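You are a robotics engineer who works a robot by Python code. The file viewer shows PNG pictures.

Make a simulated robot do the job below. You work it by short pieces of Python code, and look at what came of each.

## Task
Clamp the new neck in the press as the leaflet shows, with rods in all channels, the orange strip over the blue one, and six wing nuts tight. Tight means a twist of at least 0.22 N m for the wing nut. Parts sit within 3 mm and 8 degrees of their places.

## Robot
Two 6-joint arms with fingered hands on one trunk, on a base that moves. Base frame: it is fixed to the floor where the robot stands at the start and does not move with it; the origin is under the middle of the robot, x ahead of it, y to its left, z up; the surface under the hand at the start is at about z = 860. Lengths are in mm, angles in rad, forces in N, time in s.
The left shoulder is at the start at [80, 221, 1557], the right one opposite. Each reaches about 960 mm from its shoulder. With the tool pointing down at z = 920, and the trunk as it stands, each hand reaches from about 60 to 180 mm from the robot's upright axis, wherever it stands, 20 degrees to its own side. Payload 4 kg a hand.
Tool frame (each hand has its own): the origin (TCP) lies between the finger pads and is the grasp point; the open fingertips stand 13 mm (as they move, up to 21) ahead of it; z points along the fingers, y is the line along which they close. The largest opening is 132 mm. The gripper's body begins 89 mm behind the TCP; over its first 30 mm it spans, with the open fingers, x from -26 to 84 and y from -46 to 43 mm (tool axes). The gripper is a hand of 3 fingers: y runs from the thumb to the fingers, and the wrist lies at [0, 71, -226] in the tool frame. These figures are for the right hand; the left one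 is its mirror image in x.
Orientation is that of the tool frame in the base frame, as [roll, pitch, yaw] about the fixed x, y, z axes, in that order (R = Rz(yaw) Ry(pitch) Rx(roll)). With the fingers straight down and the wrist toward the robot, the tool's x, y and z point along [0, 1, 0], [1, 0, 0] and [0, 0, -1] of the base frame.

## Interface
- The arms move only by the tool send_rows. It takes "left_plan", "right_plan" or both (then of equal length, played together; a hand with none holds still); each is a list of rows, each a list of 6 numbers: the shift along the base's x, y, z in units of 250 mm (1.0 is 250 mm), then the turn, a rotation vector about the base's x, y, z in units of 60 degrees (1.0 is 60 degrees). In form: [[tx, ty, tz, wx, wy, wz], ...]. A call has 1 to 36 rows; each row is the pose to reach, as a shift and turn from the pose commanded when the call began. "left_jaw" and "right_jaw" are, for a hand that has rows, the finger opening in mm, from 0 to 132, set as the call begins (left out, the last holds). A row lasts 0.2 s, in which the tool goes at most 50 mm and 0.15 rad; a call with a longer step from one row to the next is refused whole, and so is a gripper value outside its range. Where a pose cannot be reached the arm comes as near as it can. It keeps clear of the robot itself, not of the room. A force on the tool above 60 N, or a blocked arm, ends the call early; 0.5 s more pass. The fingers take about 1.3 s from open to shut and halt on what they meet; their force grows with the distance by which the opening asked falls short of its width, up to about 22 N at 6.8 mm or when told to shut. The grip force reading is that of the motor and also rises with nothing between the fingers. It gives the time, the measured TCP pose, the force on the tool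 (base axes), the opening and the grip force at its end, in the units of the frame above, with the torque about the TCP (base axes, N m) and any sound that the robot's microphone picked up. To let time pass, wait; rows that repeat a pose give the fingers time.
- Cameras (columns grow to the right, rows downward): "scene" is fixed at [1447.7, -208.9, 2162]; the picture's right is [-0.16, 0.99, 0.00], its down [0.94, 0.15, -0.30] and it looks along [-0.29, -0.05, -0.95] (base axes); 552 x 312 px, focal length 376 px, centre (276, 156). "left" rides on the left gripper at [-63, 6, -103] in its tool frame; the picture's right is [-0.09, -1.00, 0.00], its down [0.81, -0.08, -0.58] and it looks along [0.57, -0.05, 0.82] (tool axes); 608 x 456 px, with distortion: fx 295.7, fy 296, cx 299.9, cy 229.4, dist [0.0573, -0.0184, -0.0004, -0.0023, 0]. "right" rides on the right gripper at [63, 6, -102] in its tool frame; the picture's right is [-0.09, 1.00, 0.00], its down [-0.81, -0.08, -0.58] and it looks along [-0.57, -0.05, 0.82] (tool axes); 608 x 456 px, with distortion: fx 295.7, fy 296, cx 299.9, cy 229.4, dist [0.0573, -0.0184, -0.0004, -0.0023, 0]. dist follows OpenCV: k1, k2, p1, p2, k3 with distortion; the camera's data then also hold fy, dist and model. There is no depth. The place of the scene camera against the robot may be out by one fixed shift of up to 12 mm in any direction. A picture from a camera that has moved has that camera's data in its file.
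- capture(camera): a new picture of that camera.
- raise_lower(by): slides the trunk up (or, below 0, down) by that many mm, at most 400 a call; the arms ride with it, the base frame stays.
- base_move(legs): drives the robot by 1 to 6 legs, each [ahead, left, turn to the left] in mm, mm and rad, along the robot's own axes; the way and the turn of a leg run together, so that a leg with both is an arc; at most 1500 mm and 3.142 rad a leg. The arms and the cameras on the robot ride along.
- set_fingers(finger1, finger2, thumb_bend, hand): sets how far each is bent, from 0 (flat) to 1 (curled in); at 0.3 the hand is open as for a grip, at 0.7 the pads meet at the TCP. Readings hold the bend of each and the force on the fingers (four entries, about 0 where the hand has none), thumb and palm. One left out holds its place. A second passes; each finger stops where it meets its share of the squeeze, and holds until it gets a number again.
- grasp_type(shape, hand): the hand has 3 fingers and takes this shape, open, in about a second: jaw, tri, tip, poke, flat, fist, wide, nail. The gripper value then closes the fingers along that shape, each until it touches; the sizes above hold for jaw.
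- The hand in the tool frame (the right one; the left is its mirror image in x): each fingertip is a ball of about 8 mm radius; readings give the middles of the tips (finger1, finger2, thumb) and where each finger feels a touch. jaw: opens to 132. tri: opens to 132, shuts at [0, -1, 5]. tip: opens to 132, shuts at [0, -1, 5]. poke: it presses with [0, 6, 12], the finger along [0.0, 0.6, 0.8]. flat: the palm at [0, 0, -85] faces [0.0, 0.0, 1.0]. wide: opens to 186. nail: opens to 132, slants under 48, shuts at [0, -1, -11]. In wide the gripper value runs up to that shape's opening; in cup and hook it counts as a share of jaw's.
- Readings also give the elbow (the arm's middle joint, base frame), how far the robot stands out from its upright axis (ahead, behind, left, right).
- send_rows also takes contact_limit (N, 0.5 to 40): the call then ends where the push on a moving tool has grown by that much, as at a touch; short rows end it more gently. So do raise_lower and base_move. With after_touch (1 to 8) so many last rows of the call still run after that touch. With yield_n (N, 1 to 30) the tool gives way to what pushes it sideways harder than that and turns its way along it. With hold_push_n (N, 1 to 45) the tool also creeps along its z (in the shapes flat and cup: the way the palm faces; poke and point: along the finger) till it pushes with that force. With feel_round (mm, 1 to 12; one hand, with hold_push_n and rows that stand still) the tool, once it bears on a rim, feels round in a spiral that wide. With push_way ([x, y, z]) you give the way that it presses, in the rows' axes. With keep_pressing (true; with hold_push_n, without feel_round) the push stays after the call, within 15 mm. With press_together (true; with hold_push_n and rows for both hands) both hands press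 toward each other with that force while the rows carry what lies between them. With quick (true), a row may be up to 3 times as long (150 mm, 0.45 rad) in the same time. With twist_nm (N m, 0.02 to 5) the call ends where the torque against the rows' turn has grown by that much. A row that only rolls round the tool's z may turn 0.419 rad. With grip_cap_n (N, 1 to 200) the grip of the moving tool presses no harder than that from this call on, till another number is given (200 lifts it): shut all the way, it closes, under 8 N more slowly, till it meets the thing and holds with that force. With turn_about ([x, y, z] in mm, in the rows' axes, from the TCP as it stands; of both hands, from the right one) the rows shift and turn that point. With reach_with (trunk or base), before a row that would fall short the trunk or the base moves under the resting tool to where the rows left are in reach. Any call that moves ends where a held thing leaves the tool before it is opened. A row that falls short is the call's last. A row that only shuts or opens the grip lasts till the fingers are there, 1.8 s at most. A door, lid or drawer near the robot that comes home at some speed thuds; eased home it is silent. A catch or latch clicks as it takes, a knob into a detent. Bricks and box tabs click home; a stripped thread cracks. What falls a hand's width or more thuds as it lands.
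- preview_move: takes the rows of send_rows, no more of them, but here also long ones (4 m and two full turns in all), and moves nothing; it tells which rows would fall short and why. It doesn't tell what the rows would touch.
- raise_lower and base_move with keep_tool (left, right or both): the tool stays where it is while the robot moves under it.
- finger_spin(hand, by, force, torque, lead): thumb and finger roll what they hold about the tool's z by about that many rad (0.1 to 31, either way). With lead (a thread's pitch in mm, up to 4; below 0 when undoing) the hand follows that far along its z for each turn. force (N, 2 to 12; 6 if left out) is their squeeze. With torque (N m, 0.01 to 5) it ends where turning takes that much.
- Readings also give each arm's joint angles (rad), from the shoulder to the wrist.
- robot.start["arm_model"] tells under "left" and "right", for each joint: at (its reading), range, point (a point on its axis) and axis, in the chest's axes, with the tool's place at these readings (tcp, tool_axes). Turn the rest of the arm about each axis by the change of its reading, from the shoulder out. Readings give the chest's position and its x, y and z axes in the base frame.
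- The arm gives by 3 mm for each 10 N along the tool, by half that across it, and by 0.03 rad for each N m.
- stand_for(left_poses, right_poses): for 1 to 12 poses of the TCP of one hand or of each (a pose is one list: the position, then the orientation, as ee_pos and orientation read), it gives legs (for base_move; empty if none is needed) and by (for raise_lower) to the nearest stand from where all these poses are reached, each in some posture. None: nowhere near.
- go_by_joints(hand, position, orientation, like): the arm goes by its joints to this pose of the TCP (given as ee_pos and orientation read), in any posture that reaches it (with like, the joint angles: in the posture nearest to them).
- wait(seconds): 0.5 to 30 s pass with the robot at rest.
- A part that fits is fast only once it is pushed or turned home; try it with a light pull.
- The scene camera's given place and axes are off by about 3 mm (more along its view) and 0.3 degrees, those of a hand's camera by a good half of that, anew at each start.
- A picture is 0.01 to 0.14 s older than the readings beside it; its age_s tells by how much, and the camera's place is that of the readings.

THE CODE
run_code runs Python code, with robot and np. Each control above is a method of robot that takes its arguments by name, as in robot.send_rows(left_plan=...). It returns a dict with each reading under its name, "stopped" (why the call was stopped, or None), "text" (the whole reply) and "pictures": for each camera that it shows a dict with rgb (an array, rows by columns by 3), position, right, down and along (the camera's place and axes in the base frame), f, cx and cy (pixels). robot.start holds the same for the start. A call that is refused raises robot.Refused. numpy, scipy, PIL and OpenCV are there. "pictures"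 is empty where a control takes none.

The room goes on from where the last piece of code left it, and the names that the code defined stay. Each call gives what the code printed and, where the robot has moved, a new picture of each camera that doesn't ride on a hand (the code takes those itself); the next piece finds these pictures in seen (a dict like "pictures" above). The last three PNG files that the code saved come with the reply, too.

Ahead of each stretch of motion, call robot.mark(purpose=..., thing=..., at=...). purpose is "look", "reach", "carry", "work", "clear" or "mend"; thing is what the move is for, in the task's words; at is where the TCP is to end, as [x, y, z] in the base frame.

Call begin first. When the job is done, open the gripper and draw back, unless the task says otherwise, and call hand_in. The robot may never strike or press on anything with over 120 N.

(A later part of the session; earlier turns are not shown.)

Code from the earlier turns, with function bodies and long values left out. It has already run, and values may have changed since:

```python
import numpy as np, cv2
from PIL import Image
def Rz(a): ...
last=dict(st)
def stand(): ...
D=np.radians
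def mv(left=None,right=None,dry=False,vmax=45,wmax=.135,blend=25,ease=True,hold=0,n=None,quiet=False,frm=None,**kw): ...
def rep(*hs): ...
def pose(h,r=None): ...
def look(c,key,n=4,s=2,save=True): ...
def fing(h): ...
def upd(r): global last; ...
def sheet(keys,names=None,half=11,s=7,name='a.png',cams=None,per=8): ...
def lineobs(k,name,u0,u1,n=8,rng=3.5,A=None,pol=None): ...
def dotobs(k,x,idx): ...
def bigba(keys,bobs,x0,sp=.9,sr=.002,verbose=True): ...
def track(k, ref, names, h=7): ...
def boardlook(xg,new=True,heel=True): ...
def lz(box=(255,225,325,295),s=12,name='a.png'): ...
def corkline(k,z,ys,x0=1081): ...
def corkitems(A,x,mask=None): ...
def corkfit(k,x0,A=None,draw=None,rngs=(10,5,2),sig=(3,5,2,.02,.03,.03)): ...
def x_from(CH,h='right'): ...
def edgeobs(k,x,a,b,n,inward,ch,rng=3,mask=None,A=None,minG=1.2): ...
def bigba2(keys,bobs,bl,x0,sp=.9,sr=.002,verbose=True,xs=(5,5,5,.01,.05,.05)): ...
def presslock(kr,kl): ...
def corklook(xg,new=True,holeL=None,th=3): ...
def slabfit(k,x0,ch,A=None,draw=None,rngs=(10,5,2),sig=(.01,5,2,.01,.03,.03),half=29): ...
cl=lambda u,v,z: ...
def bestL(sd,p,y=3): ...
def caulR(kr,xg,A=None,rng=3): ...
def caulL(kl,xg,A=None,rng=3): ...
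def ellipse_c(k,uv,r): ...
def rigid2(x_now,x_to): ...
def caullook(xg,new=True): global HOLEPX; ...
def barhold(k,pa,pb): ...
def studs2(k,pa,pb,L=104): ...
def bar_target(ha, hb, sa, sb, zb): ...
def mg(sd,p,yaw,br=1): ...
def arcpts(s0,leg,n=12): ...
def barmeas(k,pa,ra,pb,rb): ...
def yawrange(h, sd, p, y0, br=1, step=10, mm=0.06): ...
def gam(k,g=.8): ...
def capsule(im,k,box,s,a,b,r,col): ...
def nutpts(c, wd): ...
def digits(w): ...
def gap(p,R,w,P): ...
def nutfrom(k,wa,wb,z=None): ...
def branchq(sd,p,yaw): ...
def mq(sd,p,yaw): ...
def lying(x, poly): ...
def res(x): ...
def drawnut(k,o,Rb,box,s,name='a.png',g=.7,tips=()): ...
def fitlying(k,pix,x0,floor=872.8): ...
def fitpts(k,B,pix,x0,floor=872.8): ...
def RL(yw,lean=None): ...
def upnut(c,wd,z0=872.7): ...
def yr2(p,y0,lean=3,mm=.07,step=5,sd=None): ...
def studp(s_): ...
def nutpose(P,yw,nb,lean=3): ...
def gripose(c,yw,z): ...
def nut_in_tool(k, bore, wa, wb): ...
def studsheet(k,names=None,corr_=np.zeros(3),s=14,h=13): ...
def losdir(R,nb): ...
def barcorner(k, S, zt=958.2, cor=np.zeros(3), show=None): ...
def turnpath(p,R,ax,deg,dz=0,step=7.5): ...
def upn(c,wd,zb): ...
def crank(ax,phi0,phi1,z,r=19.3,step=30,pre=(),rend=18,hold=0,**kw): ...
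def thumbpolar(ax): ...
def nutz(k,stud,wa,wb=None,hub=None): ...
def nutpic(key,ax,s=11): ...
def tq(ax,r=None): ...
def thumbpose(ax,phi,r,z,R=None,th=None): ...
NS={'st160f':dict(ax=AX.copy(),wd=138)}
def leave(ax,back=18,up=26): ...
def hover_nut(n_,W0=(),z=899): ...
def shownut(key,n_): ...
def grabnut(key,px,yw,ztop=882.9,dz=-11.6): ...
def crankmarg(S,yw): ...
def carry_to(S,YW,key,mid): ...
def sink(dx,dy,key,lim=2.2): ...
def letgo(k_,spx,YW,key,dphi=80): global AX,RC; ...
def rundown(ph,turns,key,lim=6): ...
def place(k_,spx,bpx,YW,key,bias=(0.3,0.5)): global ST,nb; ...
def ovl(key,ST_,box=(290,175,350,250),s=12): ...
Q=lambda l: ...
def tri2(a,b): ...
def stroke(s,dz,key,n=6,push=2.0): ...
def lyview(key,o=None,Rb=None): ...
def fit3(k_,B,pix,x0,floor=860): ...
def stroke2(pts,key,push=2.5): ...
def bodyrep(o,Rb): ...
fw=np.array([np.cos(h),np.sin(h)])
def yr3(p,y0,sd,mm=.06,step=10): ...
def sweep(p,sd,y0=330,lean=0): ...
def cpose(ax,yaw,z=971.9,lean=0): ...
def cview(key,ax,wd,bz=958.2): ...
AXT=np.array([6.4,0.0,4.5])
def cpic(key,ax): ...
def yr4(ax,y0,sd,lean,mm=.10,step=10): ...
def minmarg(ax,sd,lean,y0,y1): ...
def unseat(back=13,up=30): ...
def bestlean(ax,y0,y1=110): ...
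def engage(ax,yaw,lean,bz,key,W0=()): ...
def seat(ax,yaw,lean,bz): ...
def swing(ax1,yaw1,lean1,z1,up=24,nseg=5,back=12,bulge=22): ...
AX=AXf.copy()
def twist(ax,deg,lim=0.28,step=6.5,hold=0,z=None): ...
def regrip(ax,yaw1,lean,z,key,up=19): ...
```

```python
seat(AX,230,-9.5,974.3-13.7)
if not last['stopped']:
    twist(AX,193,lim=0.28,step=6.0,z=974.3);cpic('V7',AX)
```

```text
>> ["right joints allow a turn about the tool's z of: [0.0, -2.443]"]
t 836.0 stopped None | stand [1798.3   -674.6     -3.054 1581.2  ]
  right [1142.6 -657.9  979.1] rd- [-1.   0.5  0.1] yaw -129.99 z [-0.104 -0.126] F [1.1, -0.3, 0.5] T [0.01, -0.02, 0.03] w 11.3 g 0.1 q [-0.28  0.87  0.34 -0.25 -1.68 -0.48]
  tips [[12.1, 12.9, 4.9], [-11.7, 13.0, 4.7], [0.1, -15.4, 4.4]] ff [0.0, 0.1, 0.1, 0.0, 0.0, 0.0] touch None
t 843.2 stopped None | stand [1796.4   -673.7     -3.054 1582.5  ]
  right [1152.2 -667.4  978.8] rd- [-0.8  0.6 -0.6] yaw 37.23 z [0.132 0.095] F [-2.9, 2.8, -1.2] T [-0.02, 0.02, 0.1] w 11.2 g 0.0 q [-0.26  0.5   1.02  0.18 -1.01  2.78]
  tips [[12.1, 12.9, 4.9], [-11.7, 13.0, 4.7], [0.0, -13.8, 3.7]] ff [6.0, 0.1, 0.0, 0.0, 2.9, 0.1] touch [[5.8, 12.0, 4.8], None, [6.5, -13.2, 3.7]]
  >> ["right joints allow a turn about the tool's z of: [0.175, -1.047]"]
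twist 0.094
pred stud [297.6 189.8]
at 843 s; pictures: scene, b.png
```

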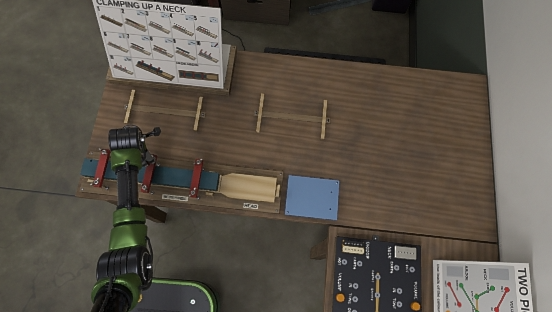

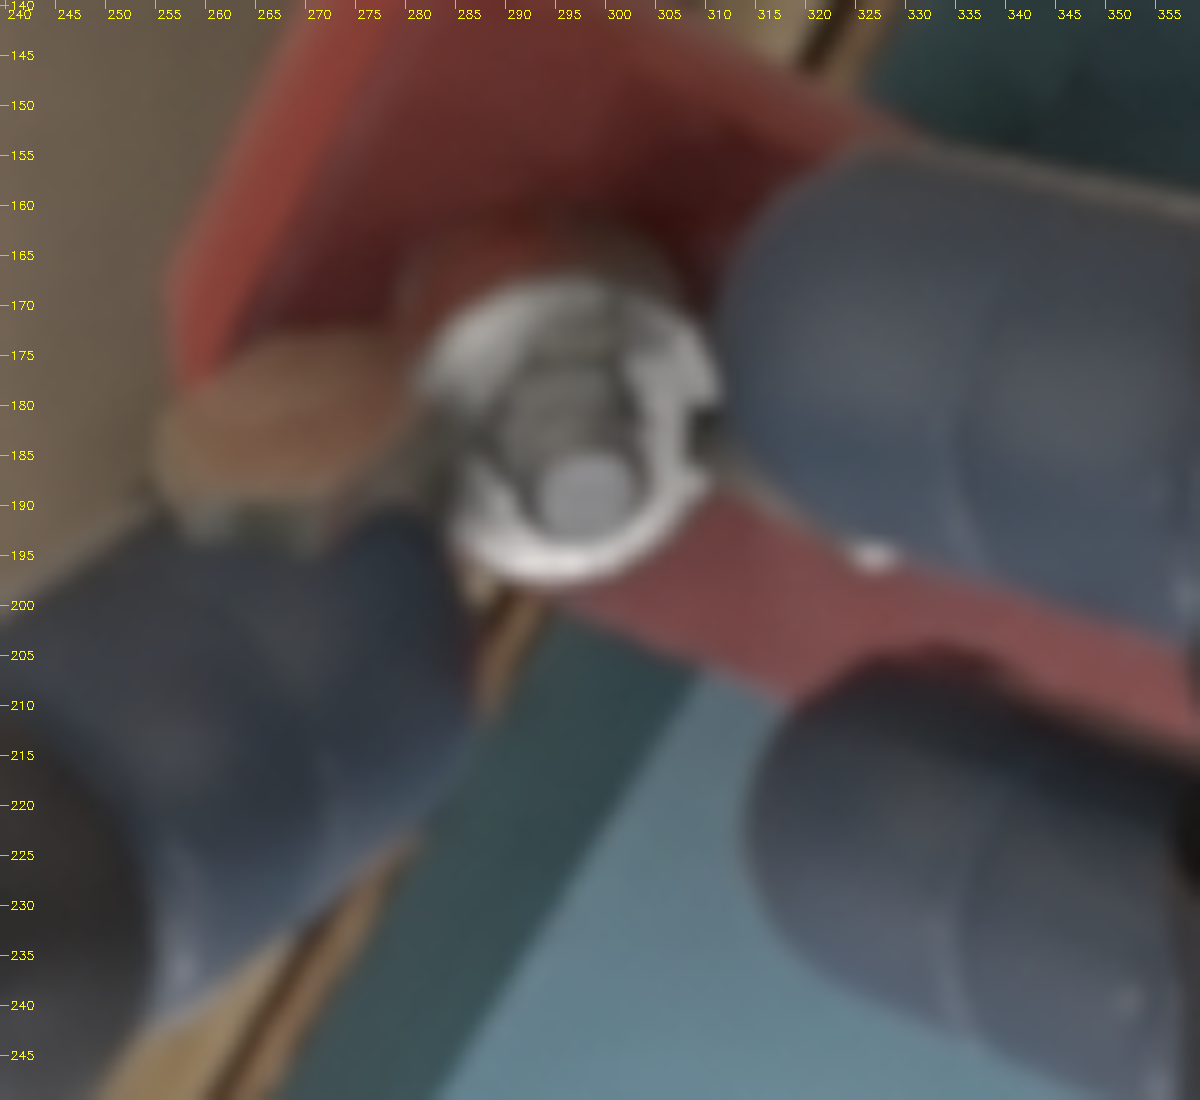

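```python
regrip(AX,231,-9.5,974.3,'V8')
seat(AX,231,-9.5,974.0-13.7)
if not last['stopped']:
    twist(AX,193,lim=0.28,step=5.5,z=974.0);cpic('V9',AX)
```

```text
plan right n 28 minmarg 0.12 maxdq 0.15 elbowz 1271 err 0.0 q end [-0.28  0.77  0.59 -0.26 -1.83 -0.53] elbow [1428. -564. 1339.]
  >> ["right joints allow a turn about the tool's z of: [3.491, -2.443]"]
t 849.2 stopped None | stand [1797.3   -674.      -3.054 1582.6  ]
  right [1144.6 -658.2  998.5] rd- [ 0.2 -0.5  0.4] yaw -129.45 z [-0.098 -0.135] F [-0.2, 0.6, -1.6] T [0.0, -0.01, 0.03] w 10.7 g 0.0 q [-0.28  0.78  0.59 -0.26 -1.83 -0.53]
  tips [[12.1, 12.9, 4.9], [-11.7, 13.0, 4.7], [0.0, -13.8, 3.7]] ff [0.1, 0.1, 0.1, 0.0, 0.1, 0.1] touch None
pred stud [290.9 173. ]
  >> ["right joints allow a turn about the tool's z of: [0.0, -2.443]"]
t 851.6 stopped None | stand [1797.4   -674.      -3.054 1582.6  ]
  right [1143.9 -656.7  977.9] rd- [-0.   0.2 -0.4] yaw -128.79 z [-0.105 -0.127] F [-0.8, -0.1, -0.2] T [-0.02, 0.03, -0.03] w 10.7 g 0.0 q [-0.28  0.84  0.41 -0.26 -1.71 -0.5 ]
  tips [[12.1, 12.9, 4.9], [-11.7, 13.0, 4.7], [0.0, -13.8, 3.7]] ff [0.0, 0.0, 0.1, 0.1, 0.0, 0.0] touch None
t 855.3 stopped stopped in row 17 (right hand): the torque grew by the amount asked; the commanded pose is now the measured one | stand [1797.3   -674.4     -3.054 1582.7  ]
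  right [1153.2 -656.7  978.8] rd- [-0.4  0.2 -0.1] yaw 156.17 z [-0.15   0.076] F [-2.0, 0.5, 1.1] T [0.0, -0.05, 0.41] w 9.0 g 0.1 q [-0.22  0.74  0.6   0.34 -1.74  0.72]
  tips [[12.5, 13.7, 6.1], [-11.7, 13.0, 4.7], [0.0, -13.8, 3.7]] ff [15.0, 0.0, 0.1, 0.0, 14.0, 0.0] touch [[7.9, 15.1, 4.9], None, [6.4, -14.0, 3.3]]
  >> ["right joints allow a turn about the tool's z of: [2.094, -0.349]", 'stopped in row 17 (right hand): the torque grew by the amount asked; the commanded pose is now the measured one']
twist 0.423
pred stud [301.4 188.6]
at 855 s; pictures: scene, a.png, b.png
```

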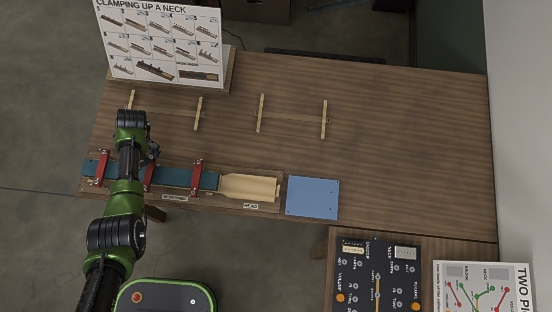

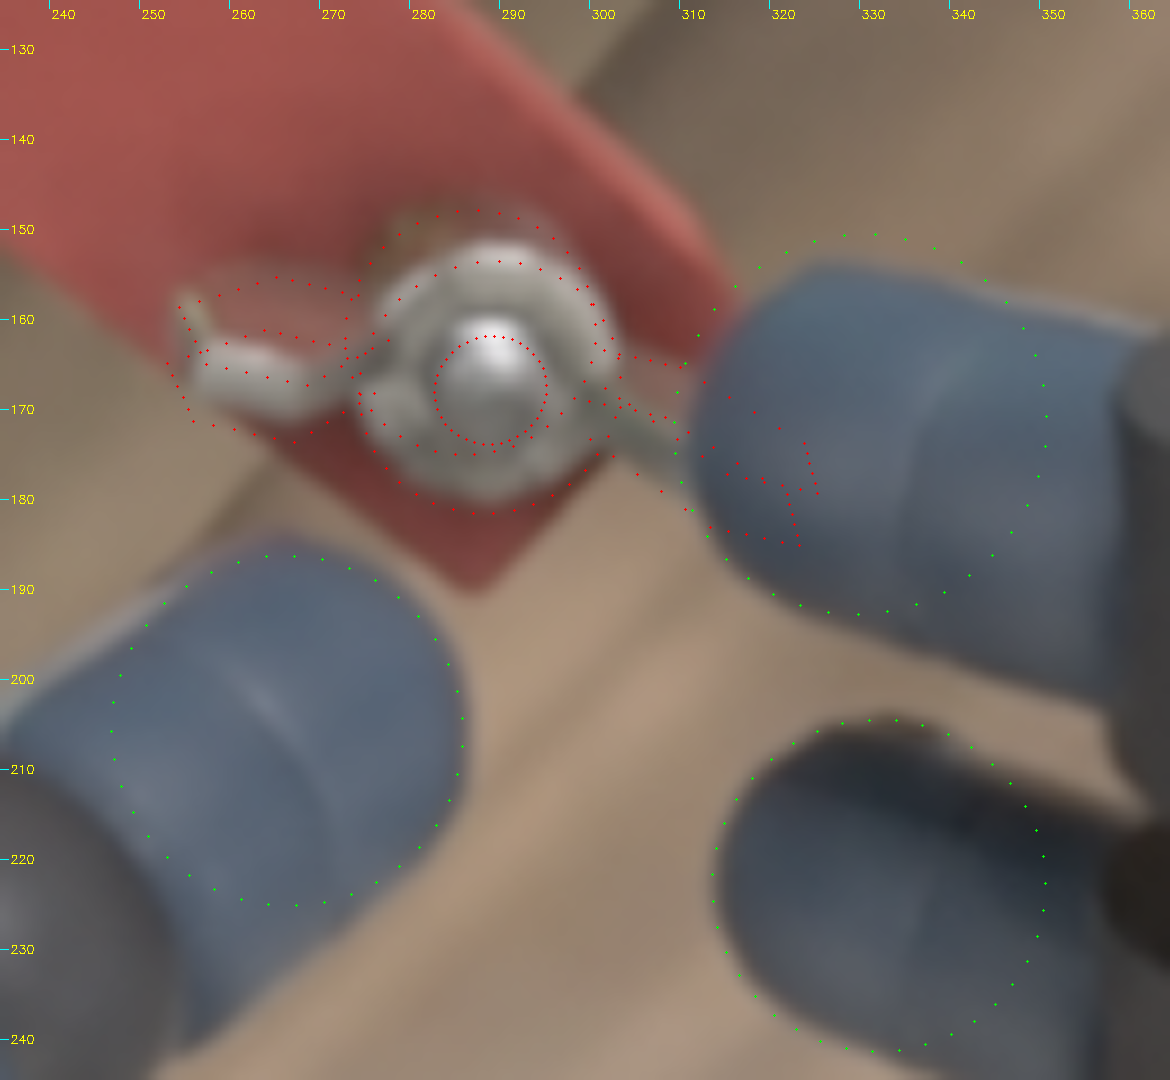

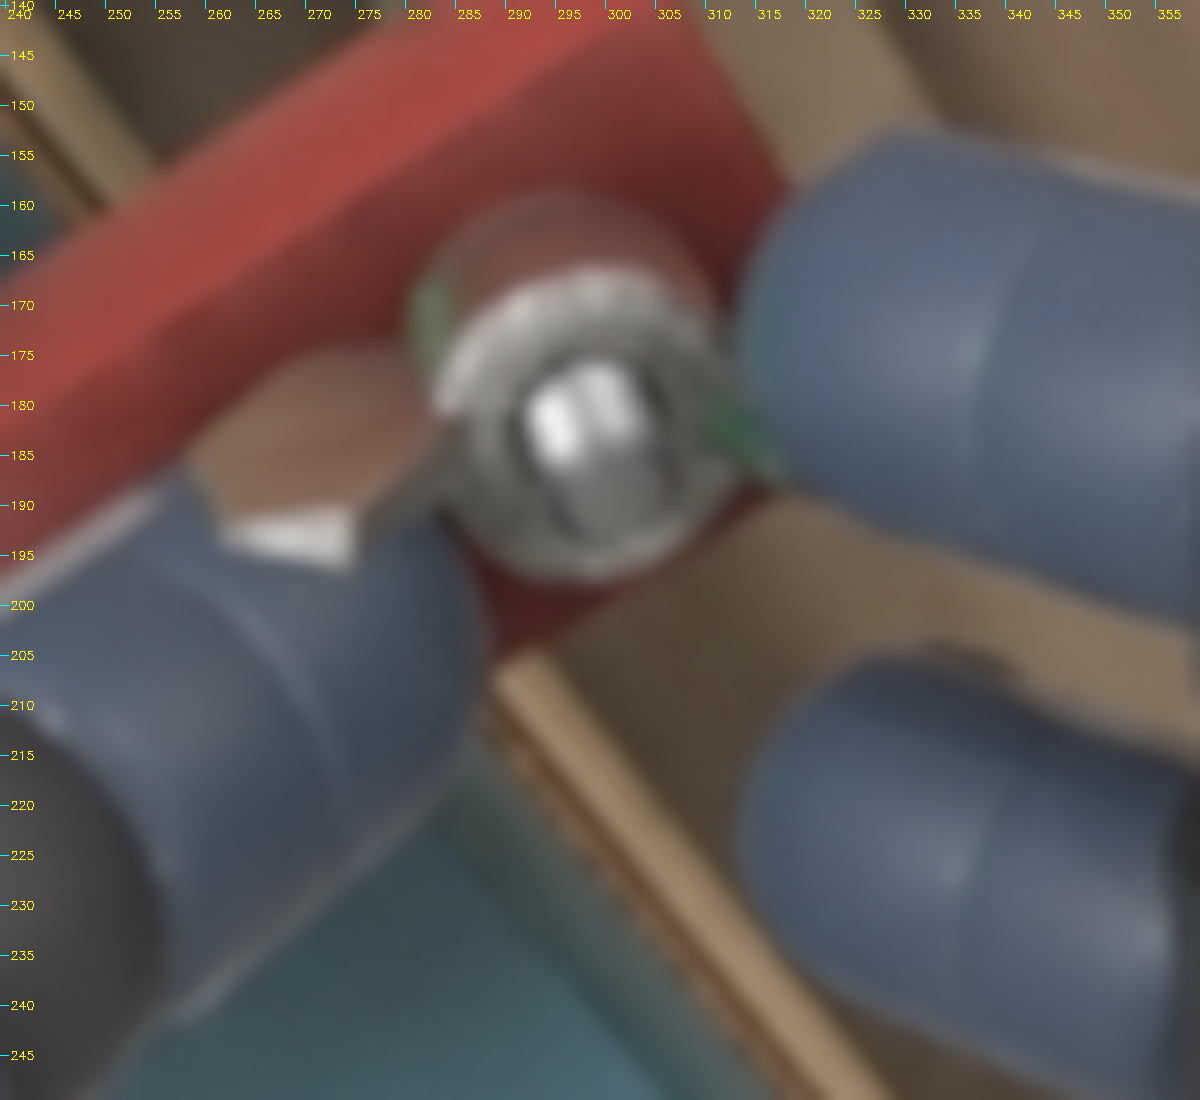

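```python
NS['st0f'].update(wd=152,tq=0.42)
AXh=NS['st160f']['ax'];bestlean(AXh,330)
W=swing(AXh,340,-5,1000,up=22);hp,hR=cpose(AXh,340,973.3,-5)
mv(right=W+[(hp+[0,0,27],hR),(hp+[0,0,19],hR)],dry=True,blend=6)
robot.mark(purpose='reach',thing='wing nut',at=list(map(float,hp)))
mv(right=W[:2],vmax=9,blend=2,quiet=True)
mv(right=W[2:]+[(hp+[0,0,27],hR),(hp+[0,0,19],hR)],hold=1,blend=6);fing('right')
cview('X1',AXh,138,958.7)
```

```text
{0: 'x', -3: 'x', -5: (0.14, 0.4), -7: (0.11, 0.55), -9: (0.09, 0.65), -11: (0.09, 0.73)}
  plan right n 26 minmarg 0.12 maxdq 0.16 elbowz 1248 err 0.0 q end [-0.04  0.38  1.24 -0.3  -1.08 -2.6 ] elbow [1526. -483. 1248.]
dry ok True
  >> ["right joints allow a turn about the tool's z of: [2.443, -3.665]"]
  plan right n 25 minmarg 0.12 maxdq 0.16 elbowz 1248 err 0.0 q end [-0.04  0.38  1.24 -0.3  -1.08 -2.6 ] elbow [1526. -482. 1248.]
  >> ["right joints allow a turn about the tool's z of: [1.745, -0.175]"]
t 863.0 stopped None | stand [1797.3   -673.2     -3.054 1582.   ]
  right [1137.2 -508.6  996.9] rd- [0.1 1.  0.7] yaw -20.03 z [ 0.081 -0.029] F [0.2, -1.0, 0.2] T [-0.02, -0.01, 0.0] w 10.8 g 0.1 q [-0.04  0.38  1.24 -0.3  -1.09 -2.6 ]
  tips [[12.2, 11.8, 4.6], [-11.7, 13.0, 4.7], [0.0, -13.8, 3.7]] ff [0.0, 0.0, 0.0, 0.0, 0.0, 0.1] touch None
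pred stud [295.  171.2]
at 863 s; pictures: scene, a.png
```

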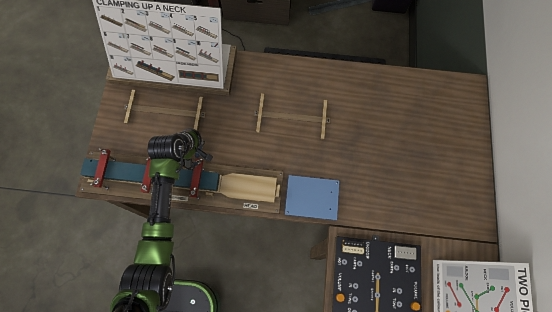

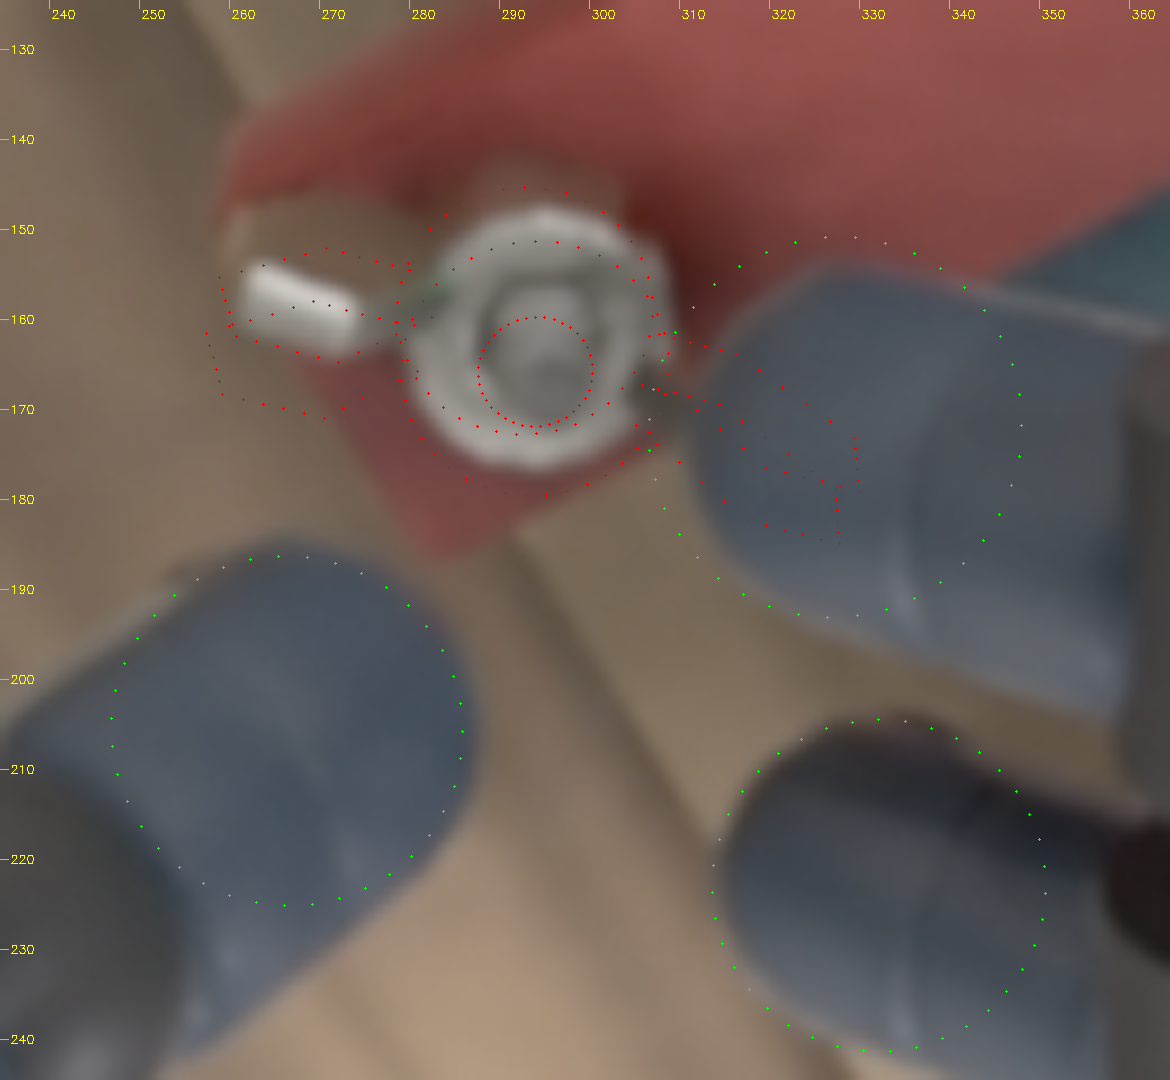

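```python
ax,bz,wd=nutz('X1',(295.5,167.8),(267.8,158.7),None,(294.6,162))
AX=ax.copy();yw=wd%180+180+22;print(yw)
robot.mark(purpose='work',thing='wing nut',at=list(map(float,cpose(AX,yw,973.3,-5)[0])))
seat(AX,yw,-5,973.3-13.7)
if not last['stopped']:
    twist(AX,198,lim=0.28,step=5.5,z=973.3);cpic('X2',AX)
```

```text
X1 axis [1140.72 -501.15  973.7 ] base z 958.02 dir 130.1 [-0.2 -0.1 -0.2  0.1]
332.0637516701597
  >> ["right joints allow a turn about the tool's z of: [1.396, -0.349]"]
t 864.6 stopped None | stand [1797.4   -673.2     -3.054 1582.   ]
  right [1136.2 -507.8  978.4] rd- [-0.1 -0.  -0.8] yaw -27.98 z [ 0.075 -0.042] F [0.2, 1.0, 0.9] T [0.03, 0.01, -0.02] w 10.9 g 0.0 q [-0.05  0.4   1.16 -0.39 -1.07 -2.41]
  tips [[12.2, 11.8, 4.6], [-11.7, 13.0, 4.7], [0.0, -13.8, 3.7]] ff [0.6, 0.0, 0.1, 0.0, 0.0, 0.0] touch [[5.4, 10.3, 5.8], None, None]
t 871.5 stopped stopped in row 23 (right hand): the torque grew by the amount asked; the commanded pose is now the measured one | stand [1795.3   -674.9     -3.054 1582.5  ]
  right [1137.1 -496.2  977.4] rd- [ 0.8 -0.7  0.4] yaw -145.82 z [-0.065 -0.043] F [2.0, -2.3, 0.7] T [-0.02, 0.0, 0.14] w 10.1 g 0.1 q [-0.02  0.78  0.5  -0.29 -1.83 -0.48]
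  tips [[12.2, 11.8, 4.6], [-11.7, 13.0, 4.7], [0.0, -13.8, 3.7]] ff [7.3, 0.0, 0.0, 0.0, 4.6, 0.0] touch [[6.1, 12.0, 4.8], None, [7.9, -13.4, 4.2]]
  >> ["right joints allow a turn about the tool's z of: [0.349, -2.443]", 'stopped in row 23 (right hand): the torque grew by the amount asked; the commanded pose is now the measured one']
twist 0.139
pred stud [297.2 192.4]
at 872 s; pictures: scene, b.png
```

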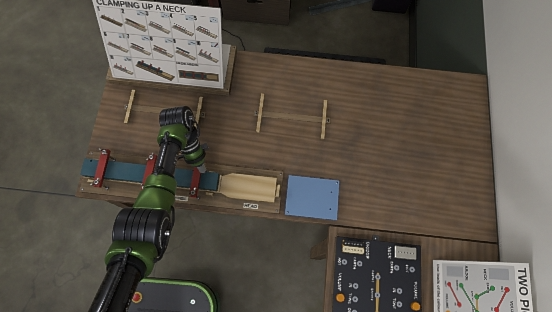

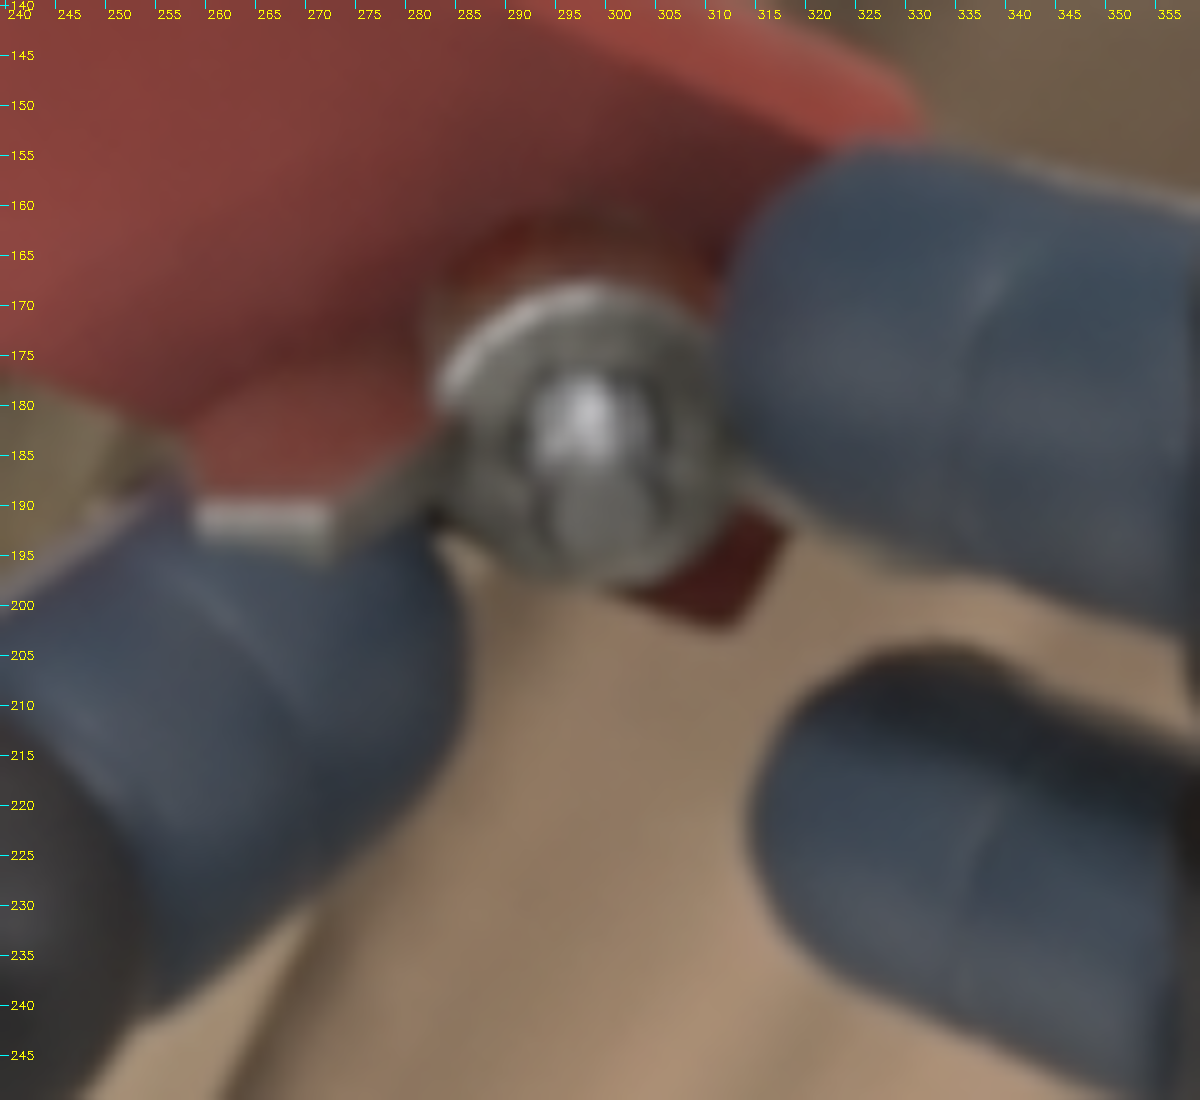

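```python
twist(AX,126,lim=0.21,step=3.5,z=973.3);cpic('X3',AX)
```

```text
t 876.4 stopped stopped in row 10 (right hand): the torque grew by the amount asked; the commanded pose is now the measured one | stand [1796.2   -673.1     -3.054 1581.9  ]
  right [1141.4 -495.4  977.4] rd- [-0.2 -0.4 -0.6] yaw -177.60 z [-0.075 -0.   ] F [-0.6, -1.8, -1.4] T [-0.01, 0.04, 0.19] w 11.1 g 0.1 q [ 0.03  0.81  0.44  0.01 -1.88  0.02]
  tips [[11.6, 14.0, 4.7], [-11.7, 13.0, 4.7], [0.0, -13.8, 3.7]] ff [8.2, 0.0, 0.0, 0.1, 6.5, 0.0] touch [[6.6, 12.5, 4.7], None, [6.4, -14.6, 2.7]]
  >> ["right joints allow a turn about the tool's z of: [2.967, -2.967]", 'stopped in row 10 (right hand): the torque grew by the amount asked; the commanded pose is now the measured one']
twist 0.192
pred stud [300.4 192.9]
at 876 s; pictures: scene, b.png
```

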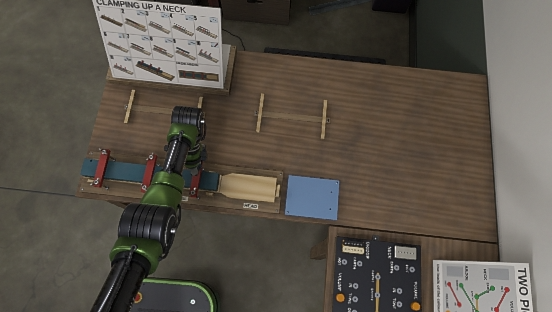

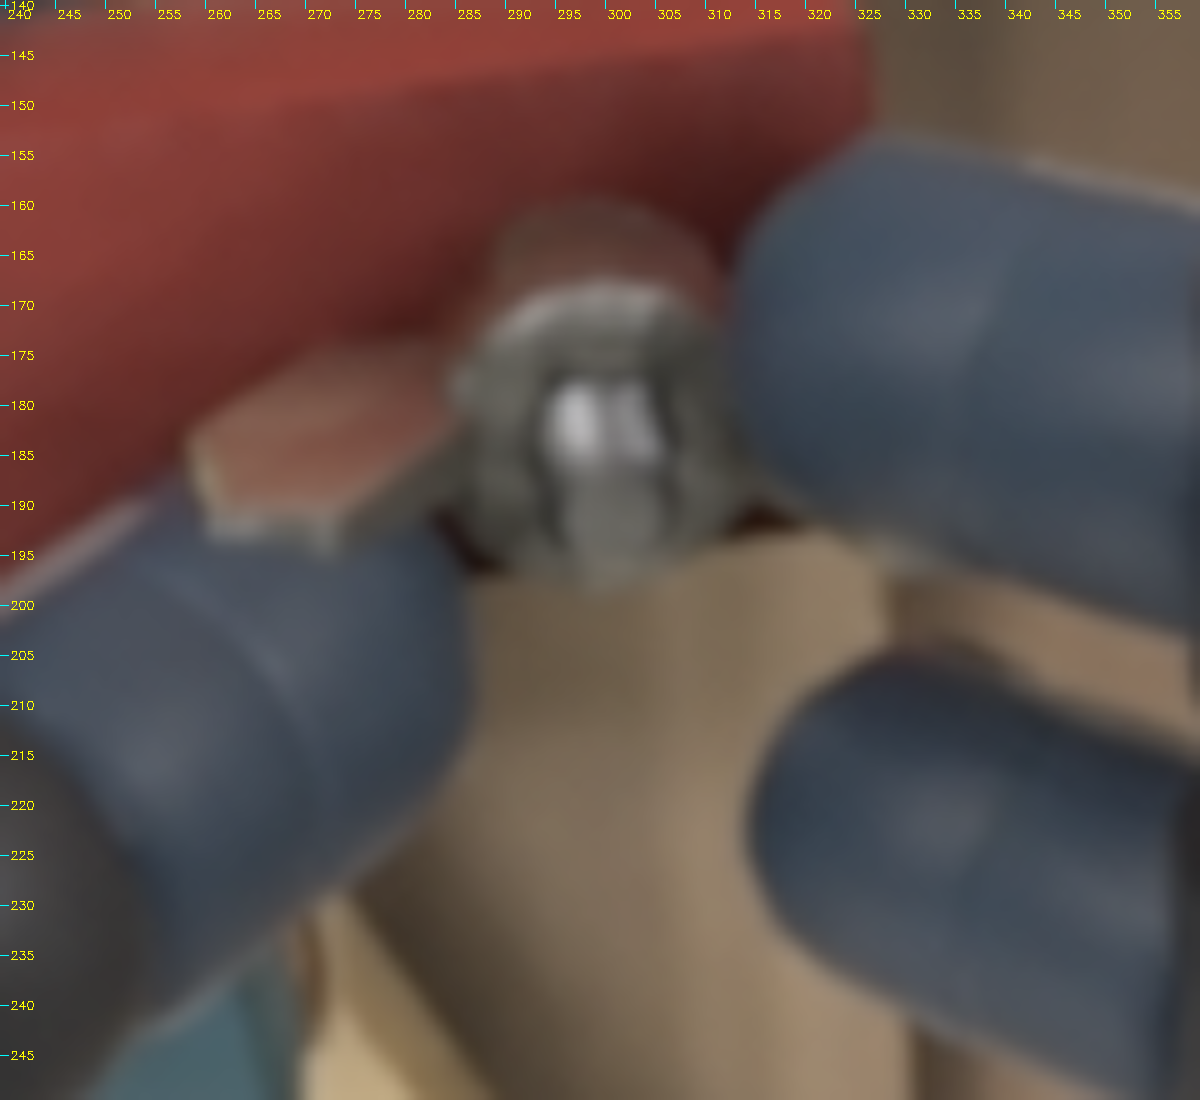

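```python
twist(AX,100,lim=0.21,step=3.3,z=973.5);cpic('X4',AX)
```

```text
t 879.8 stopped stopped in row 11 (right hand): the torque grew by the amount asked; the commanded pose is now the measured one | stand [1796.8   -673.7     -3.054 1582.1  ]
  right [1144.2 -496.5  977.8] rd- [ 0.3  0.1 -0. ] yaw 154.09 z [-0.063  0.036] F [-1.6, -2.9, -0.8] T [0.02, -0.02, 0.16] w 9.0 g 0.1 q [ 0.07  0.75  0.57  0.28 -1.87  0.48]
  tips [[12.2, 12.7, 4.4], [-11.7, 13.0, 4.7], [0.1, -13.6, 5.1]] ff [8.1, 0.0, 0.0, 0.0, 4.6, 0.0] touch [[6.2, 13.5, 5.2], None, [6.7, -14.3, 3.2]]
  >> ["right joints allow a turn about the tool's z of: [2.443, -3.491]", 'stopped in row 11 (right hand): the torque grew by the amount asked; the commanded pose is now the measured one']
twist 0.157
pred stud [300.7 192.3]
at 880 s; pictures: scene, b.png
```

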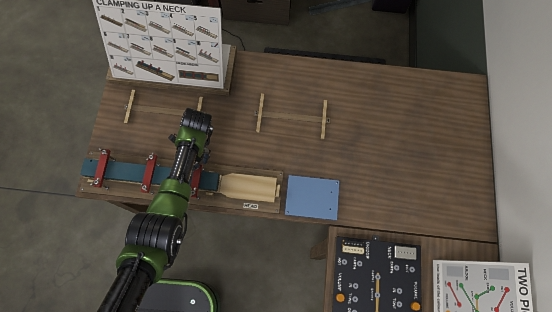

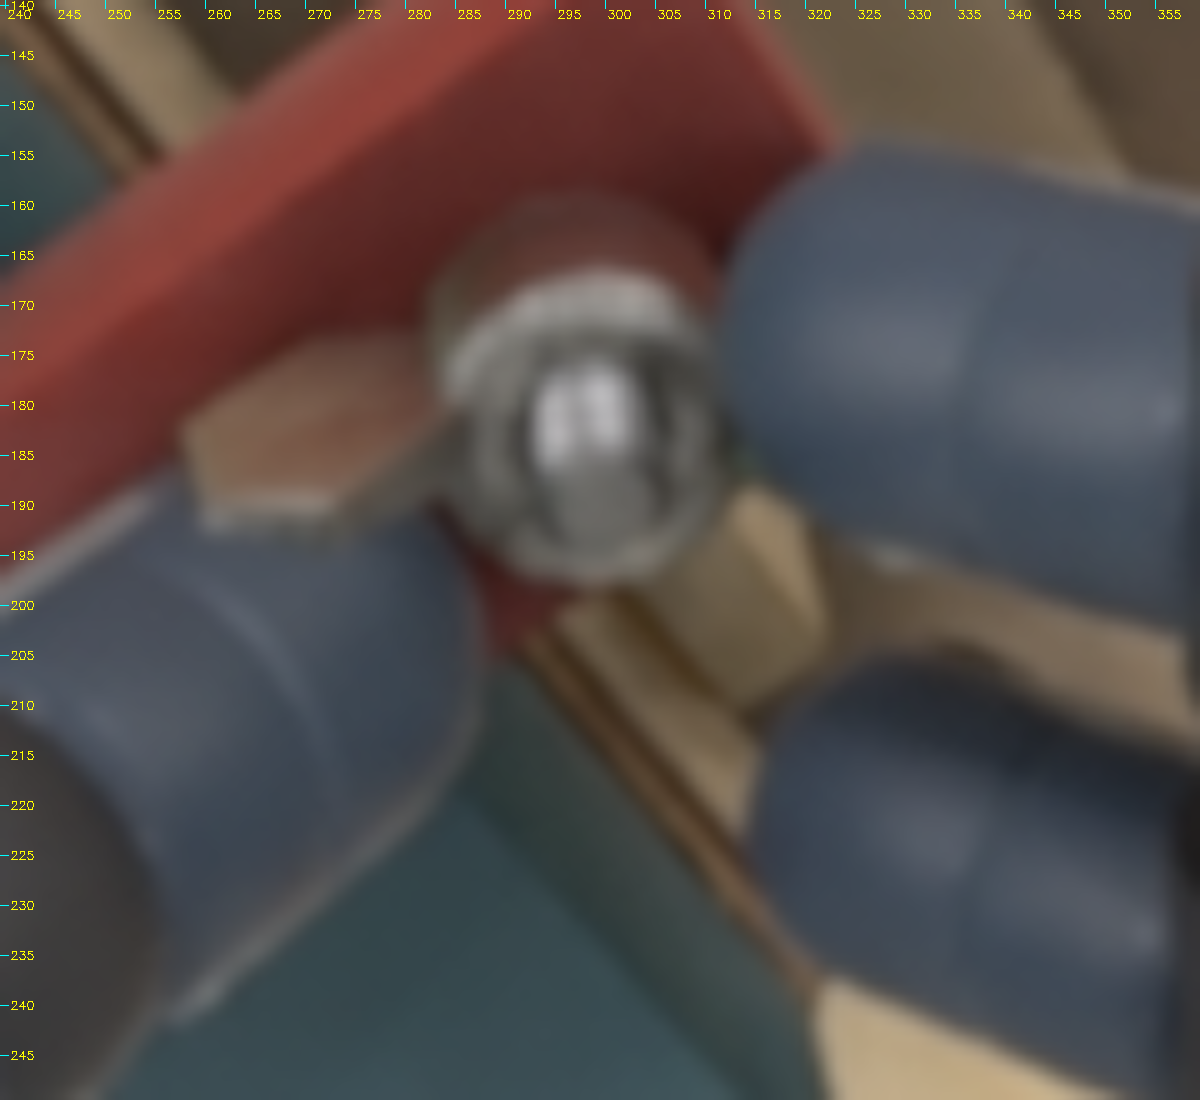

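```python
twist(AX,8,lim=0.4,step=2,hold=3,z=973.5);cpic('X5',AX)
```

```text
t 882.6 stopped None | stand [1796.3   -673.9     -3.054 1582.   ]
  right [1145.2 -496.8  977.5] rd- [-0.7 -1.  -0.3] yaw 147.09 z [-0.054  0.044] F [-2.1, -4.8, -0.8] T [-0.01, 0.03, 0.45] w 10.1 g 0.0 q [ 0.08  0.72  0.61  0.34 -1.86  0.6 ]
  tips [[12.2, 12.7, 4.4], [-11.7, 13.0, 4.7], [-0.4, -13.4, 4.3]] ff [17.9, 0.1, 0.1, 0.0, 13.0, 0.1] touch [[6.7, 13.4, 4.8], None, [6.4, -14.8, 2.7]]
  >> ["right joints allow a turn about the tool's z of: [2.269, -3.665]"]
twist 0.437
pred stud [301.5 191.8]
at 883 s; pictures: scene, b.png
```

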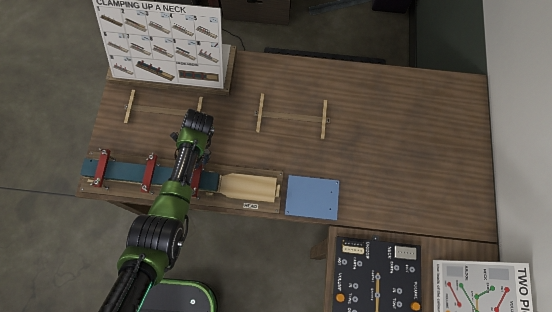

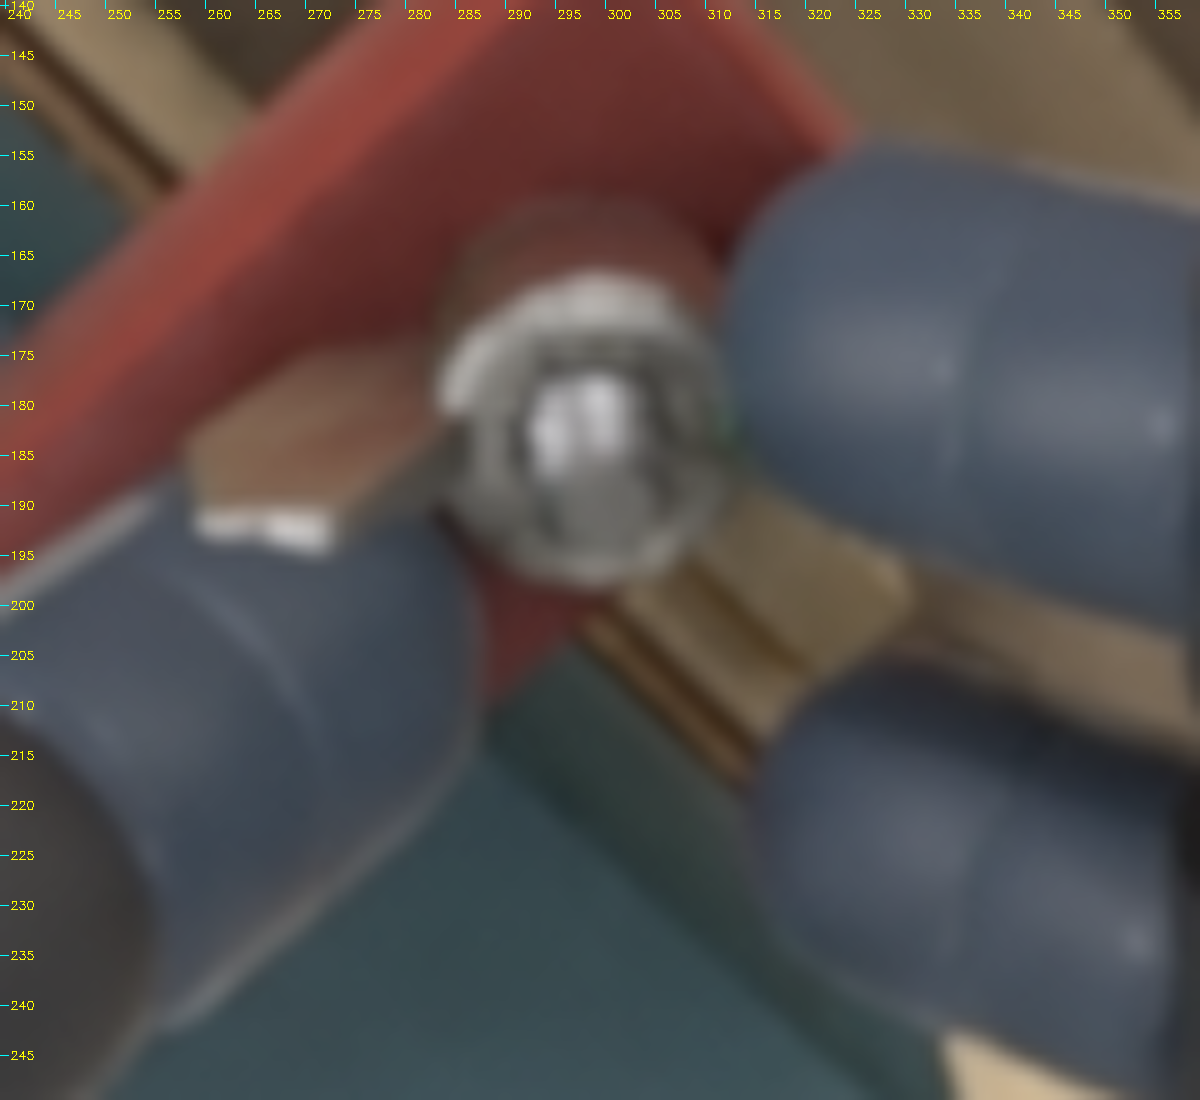

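```python
NS['st160f'].update(ax=AX.copy(),wd=143,tq=0.44)
AXm=NS['st160n']['ax']
sdn=list(np.r_[np.array(stand()[:2])-fw*105,stand()[2:]])
print({ln:minmarg(AXm,sdn,ln,330,110) for ln in(-3,-5,-7,-9)},{ln:minmarg(NS['st0n']['ax'],sdn,ln,330,110) for ln in(-7,-9,-11)})
robot.mark(purpose='reach',thing='wing nut',at=list(map(float,cpose(AXm,177,973.8,-6)[0])))
mv(right=unseat(12,27),vmax=9,blend=2,quiet=True);rep('right')
look('right','X6',n=8,save=False)
r=upd(robot.base_move(legs=[[-105,0,0]]));rep('right');fing('right')
nutpic('Y1',AXm);Image.fromarray(np.hstack([gam('X6',.8)['rgb'],gam('Y1',.8)['rgb']])).save('a.png')
```

```text
{-3: 'x', -5: (0.12, 0.43), -7: (0.1, 0.57), -9: (0.09, 0.67)} {-7: 'x', -9: 'x', -11: (0.22, 0.43)}
  >> ["right joints allow a turn about the tool's z of: [2.443, -0.175]"]
t 884.5 stopped None | stand [1796.1   -673.      -3.054 1581.1  ]
  right [1144.4 -494.6 1004.4] rd- [-0.4  0.   0.2] yaw 158.29 z [-0.065  0.03 ] F [-0.5, -1.2, 0.0] T [-0.03, -0.01, -0.02] w 10.9 g 0.0 q [ 0.06  0.7   0.73  0.26 -2.01  0.44]
t 886.6 stopped None | stand [1896.7   -665.      -3.056 1581.5  ]
  right [1246.1 -484.7 1004.4] rd- [0.5 0.5 0.3] yaw 158.23 z [-0.062  0.03 ] F [-0.5, -0.6, 0.5] T [0.04, 0.01, -0.02] w 11.0 g 0.1 q [ 0.06  0.7   0.73  0.26 -2.01  0.44]
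  tips [[12.2, 12.7, 4.4], [-11.7, 13.0, 4.7], [-0.4, -13.4, 4.3]] ff [0.0, 0.1, 0.0, 0.0, 0.0, 0.0] touch None
[285.40494503 155.049871  ]
at 887 s; pictures: scene, b.png, a.png
```

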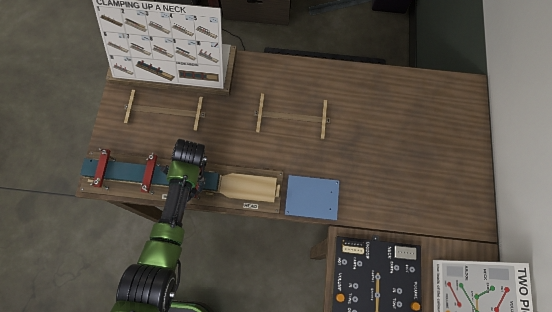

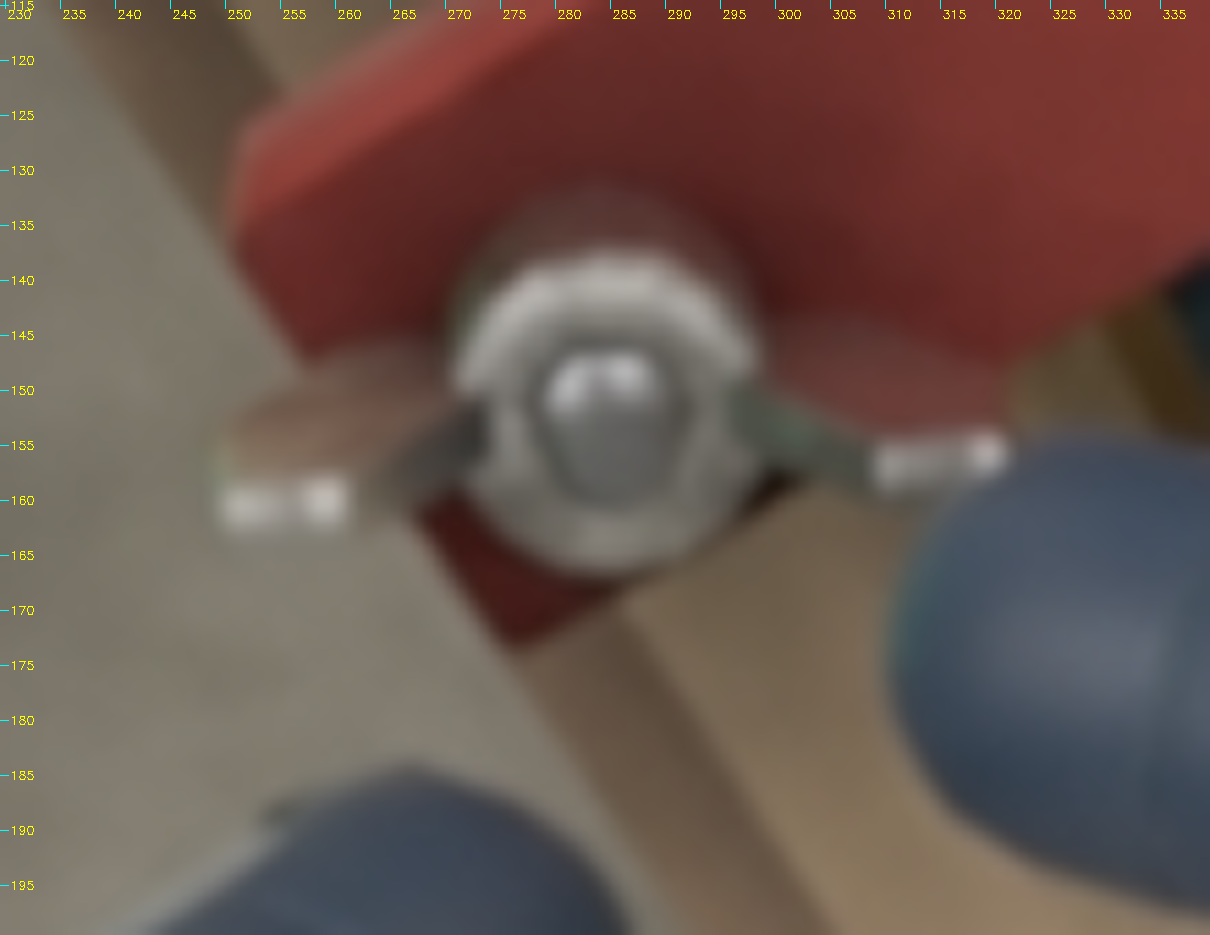

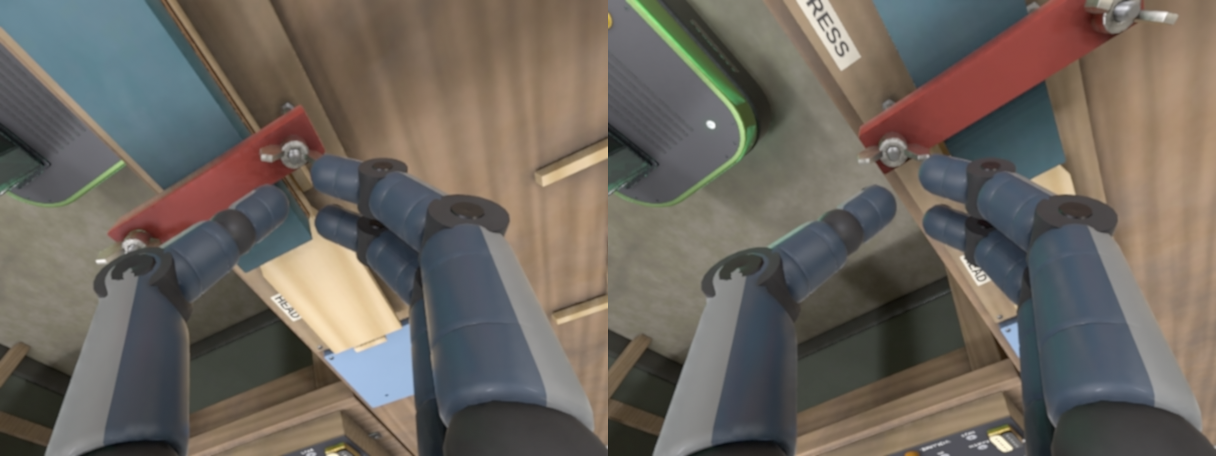

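```python
ax,bz,wd=nutz('Y1',(285,156.5),(255,160.5),(315,156),(284.6,152.3))
AX=ax.copy();yw=wd%180+22;print(yw,{ln:minmarg(AX,stand(),ln,330,110) for ln in(-2,-3,-4,-5,-6)})
for ln in(-3,-4,-5):
    hp,hR=cpose(AX,yw,974,ln);mv(right=[(hp+[0,0,16],hR),(hp,hR)],dry=True)
```

```text
Y1 axis [1245.6  -496.28  973.7 ] base z 958.45 dir 335.9 [ 0.9  0.4 -0.8  0.6  0.  -0.7]
177.94246314793605 {-2: 'x', -3: (0.12, 0.32), -4: (0.1, 0.43), -5: (0.09, 0.51), -6: (0.08, 0.57)}
  plan right n 5 minmarg 0.00 maxdq 0.11 elbowz 1321 err 2.1 q end [ 0.03  0.82  0.43  0.06 -1.89  0.1 ] elbow [1499. -469. 1353.]
dry ok True
  plan right n 5 minmarg 0.00 maxdq 0.10 elbowz 1320 err 2.3 q end [ 0.03  0.78  0.51  0.06 -1.91  0.1 ] elbow [1509. -469. 1340.]
dry ok True
  plan right n 5 minmarg 0.00 maxdq 0.10 elbowz 1319 err 2.5 q end [ 0.02  0.74  0.58  0.06 -1.93  0.1 ] elbow [1517. -469. 1331.]
dry ok True
at 887 s; pictures: scene
```

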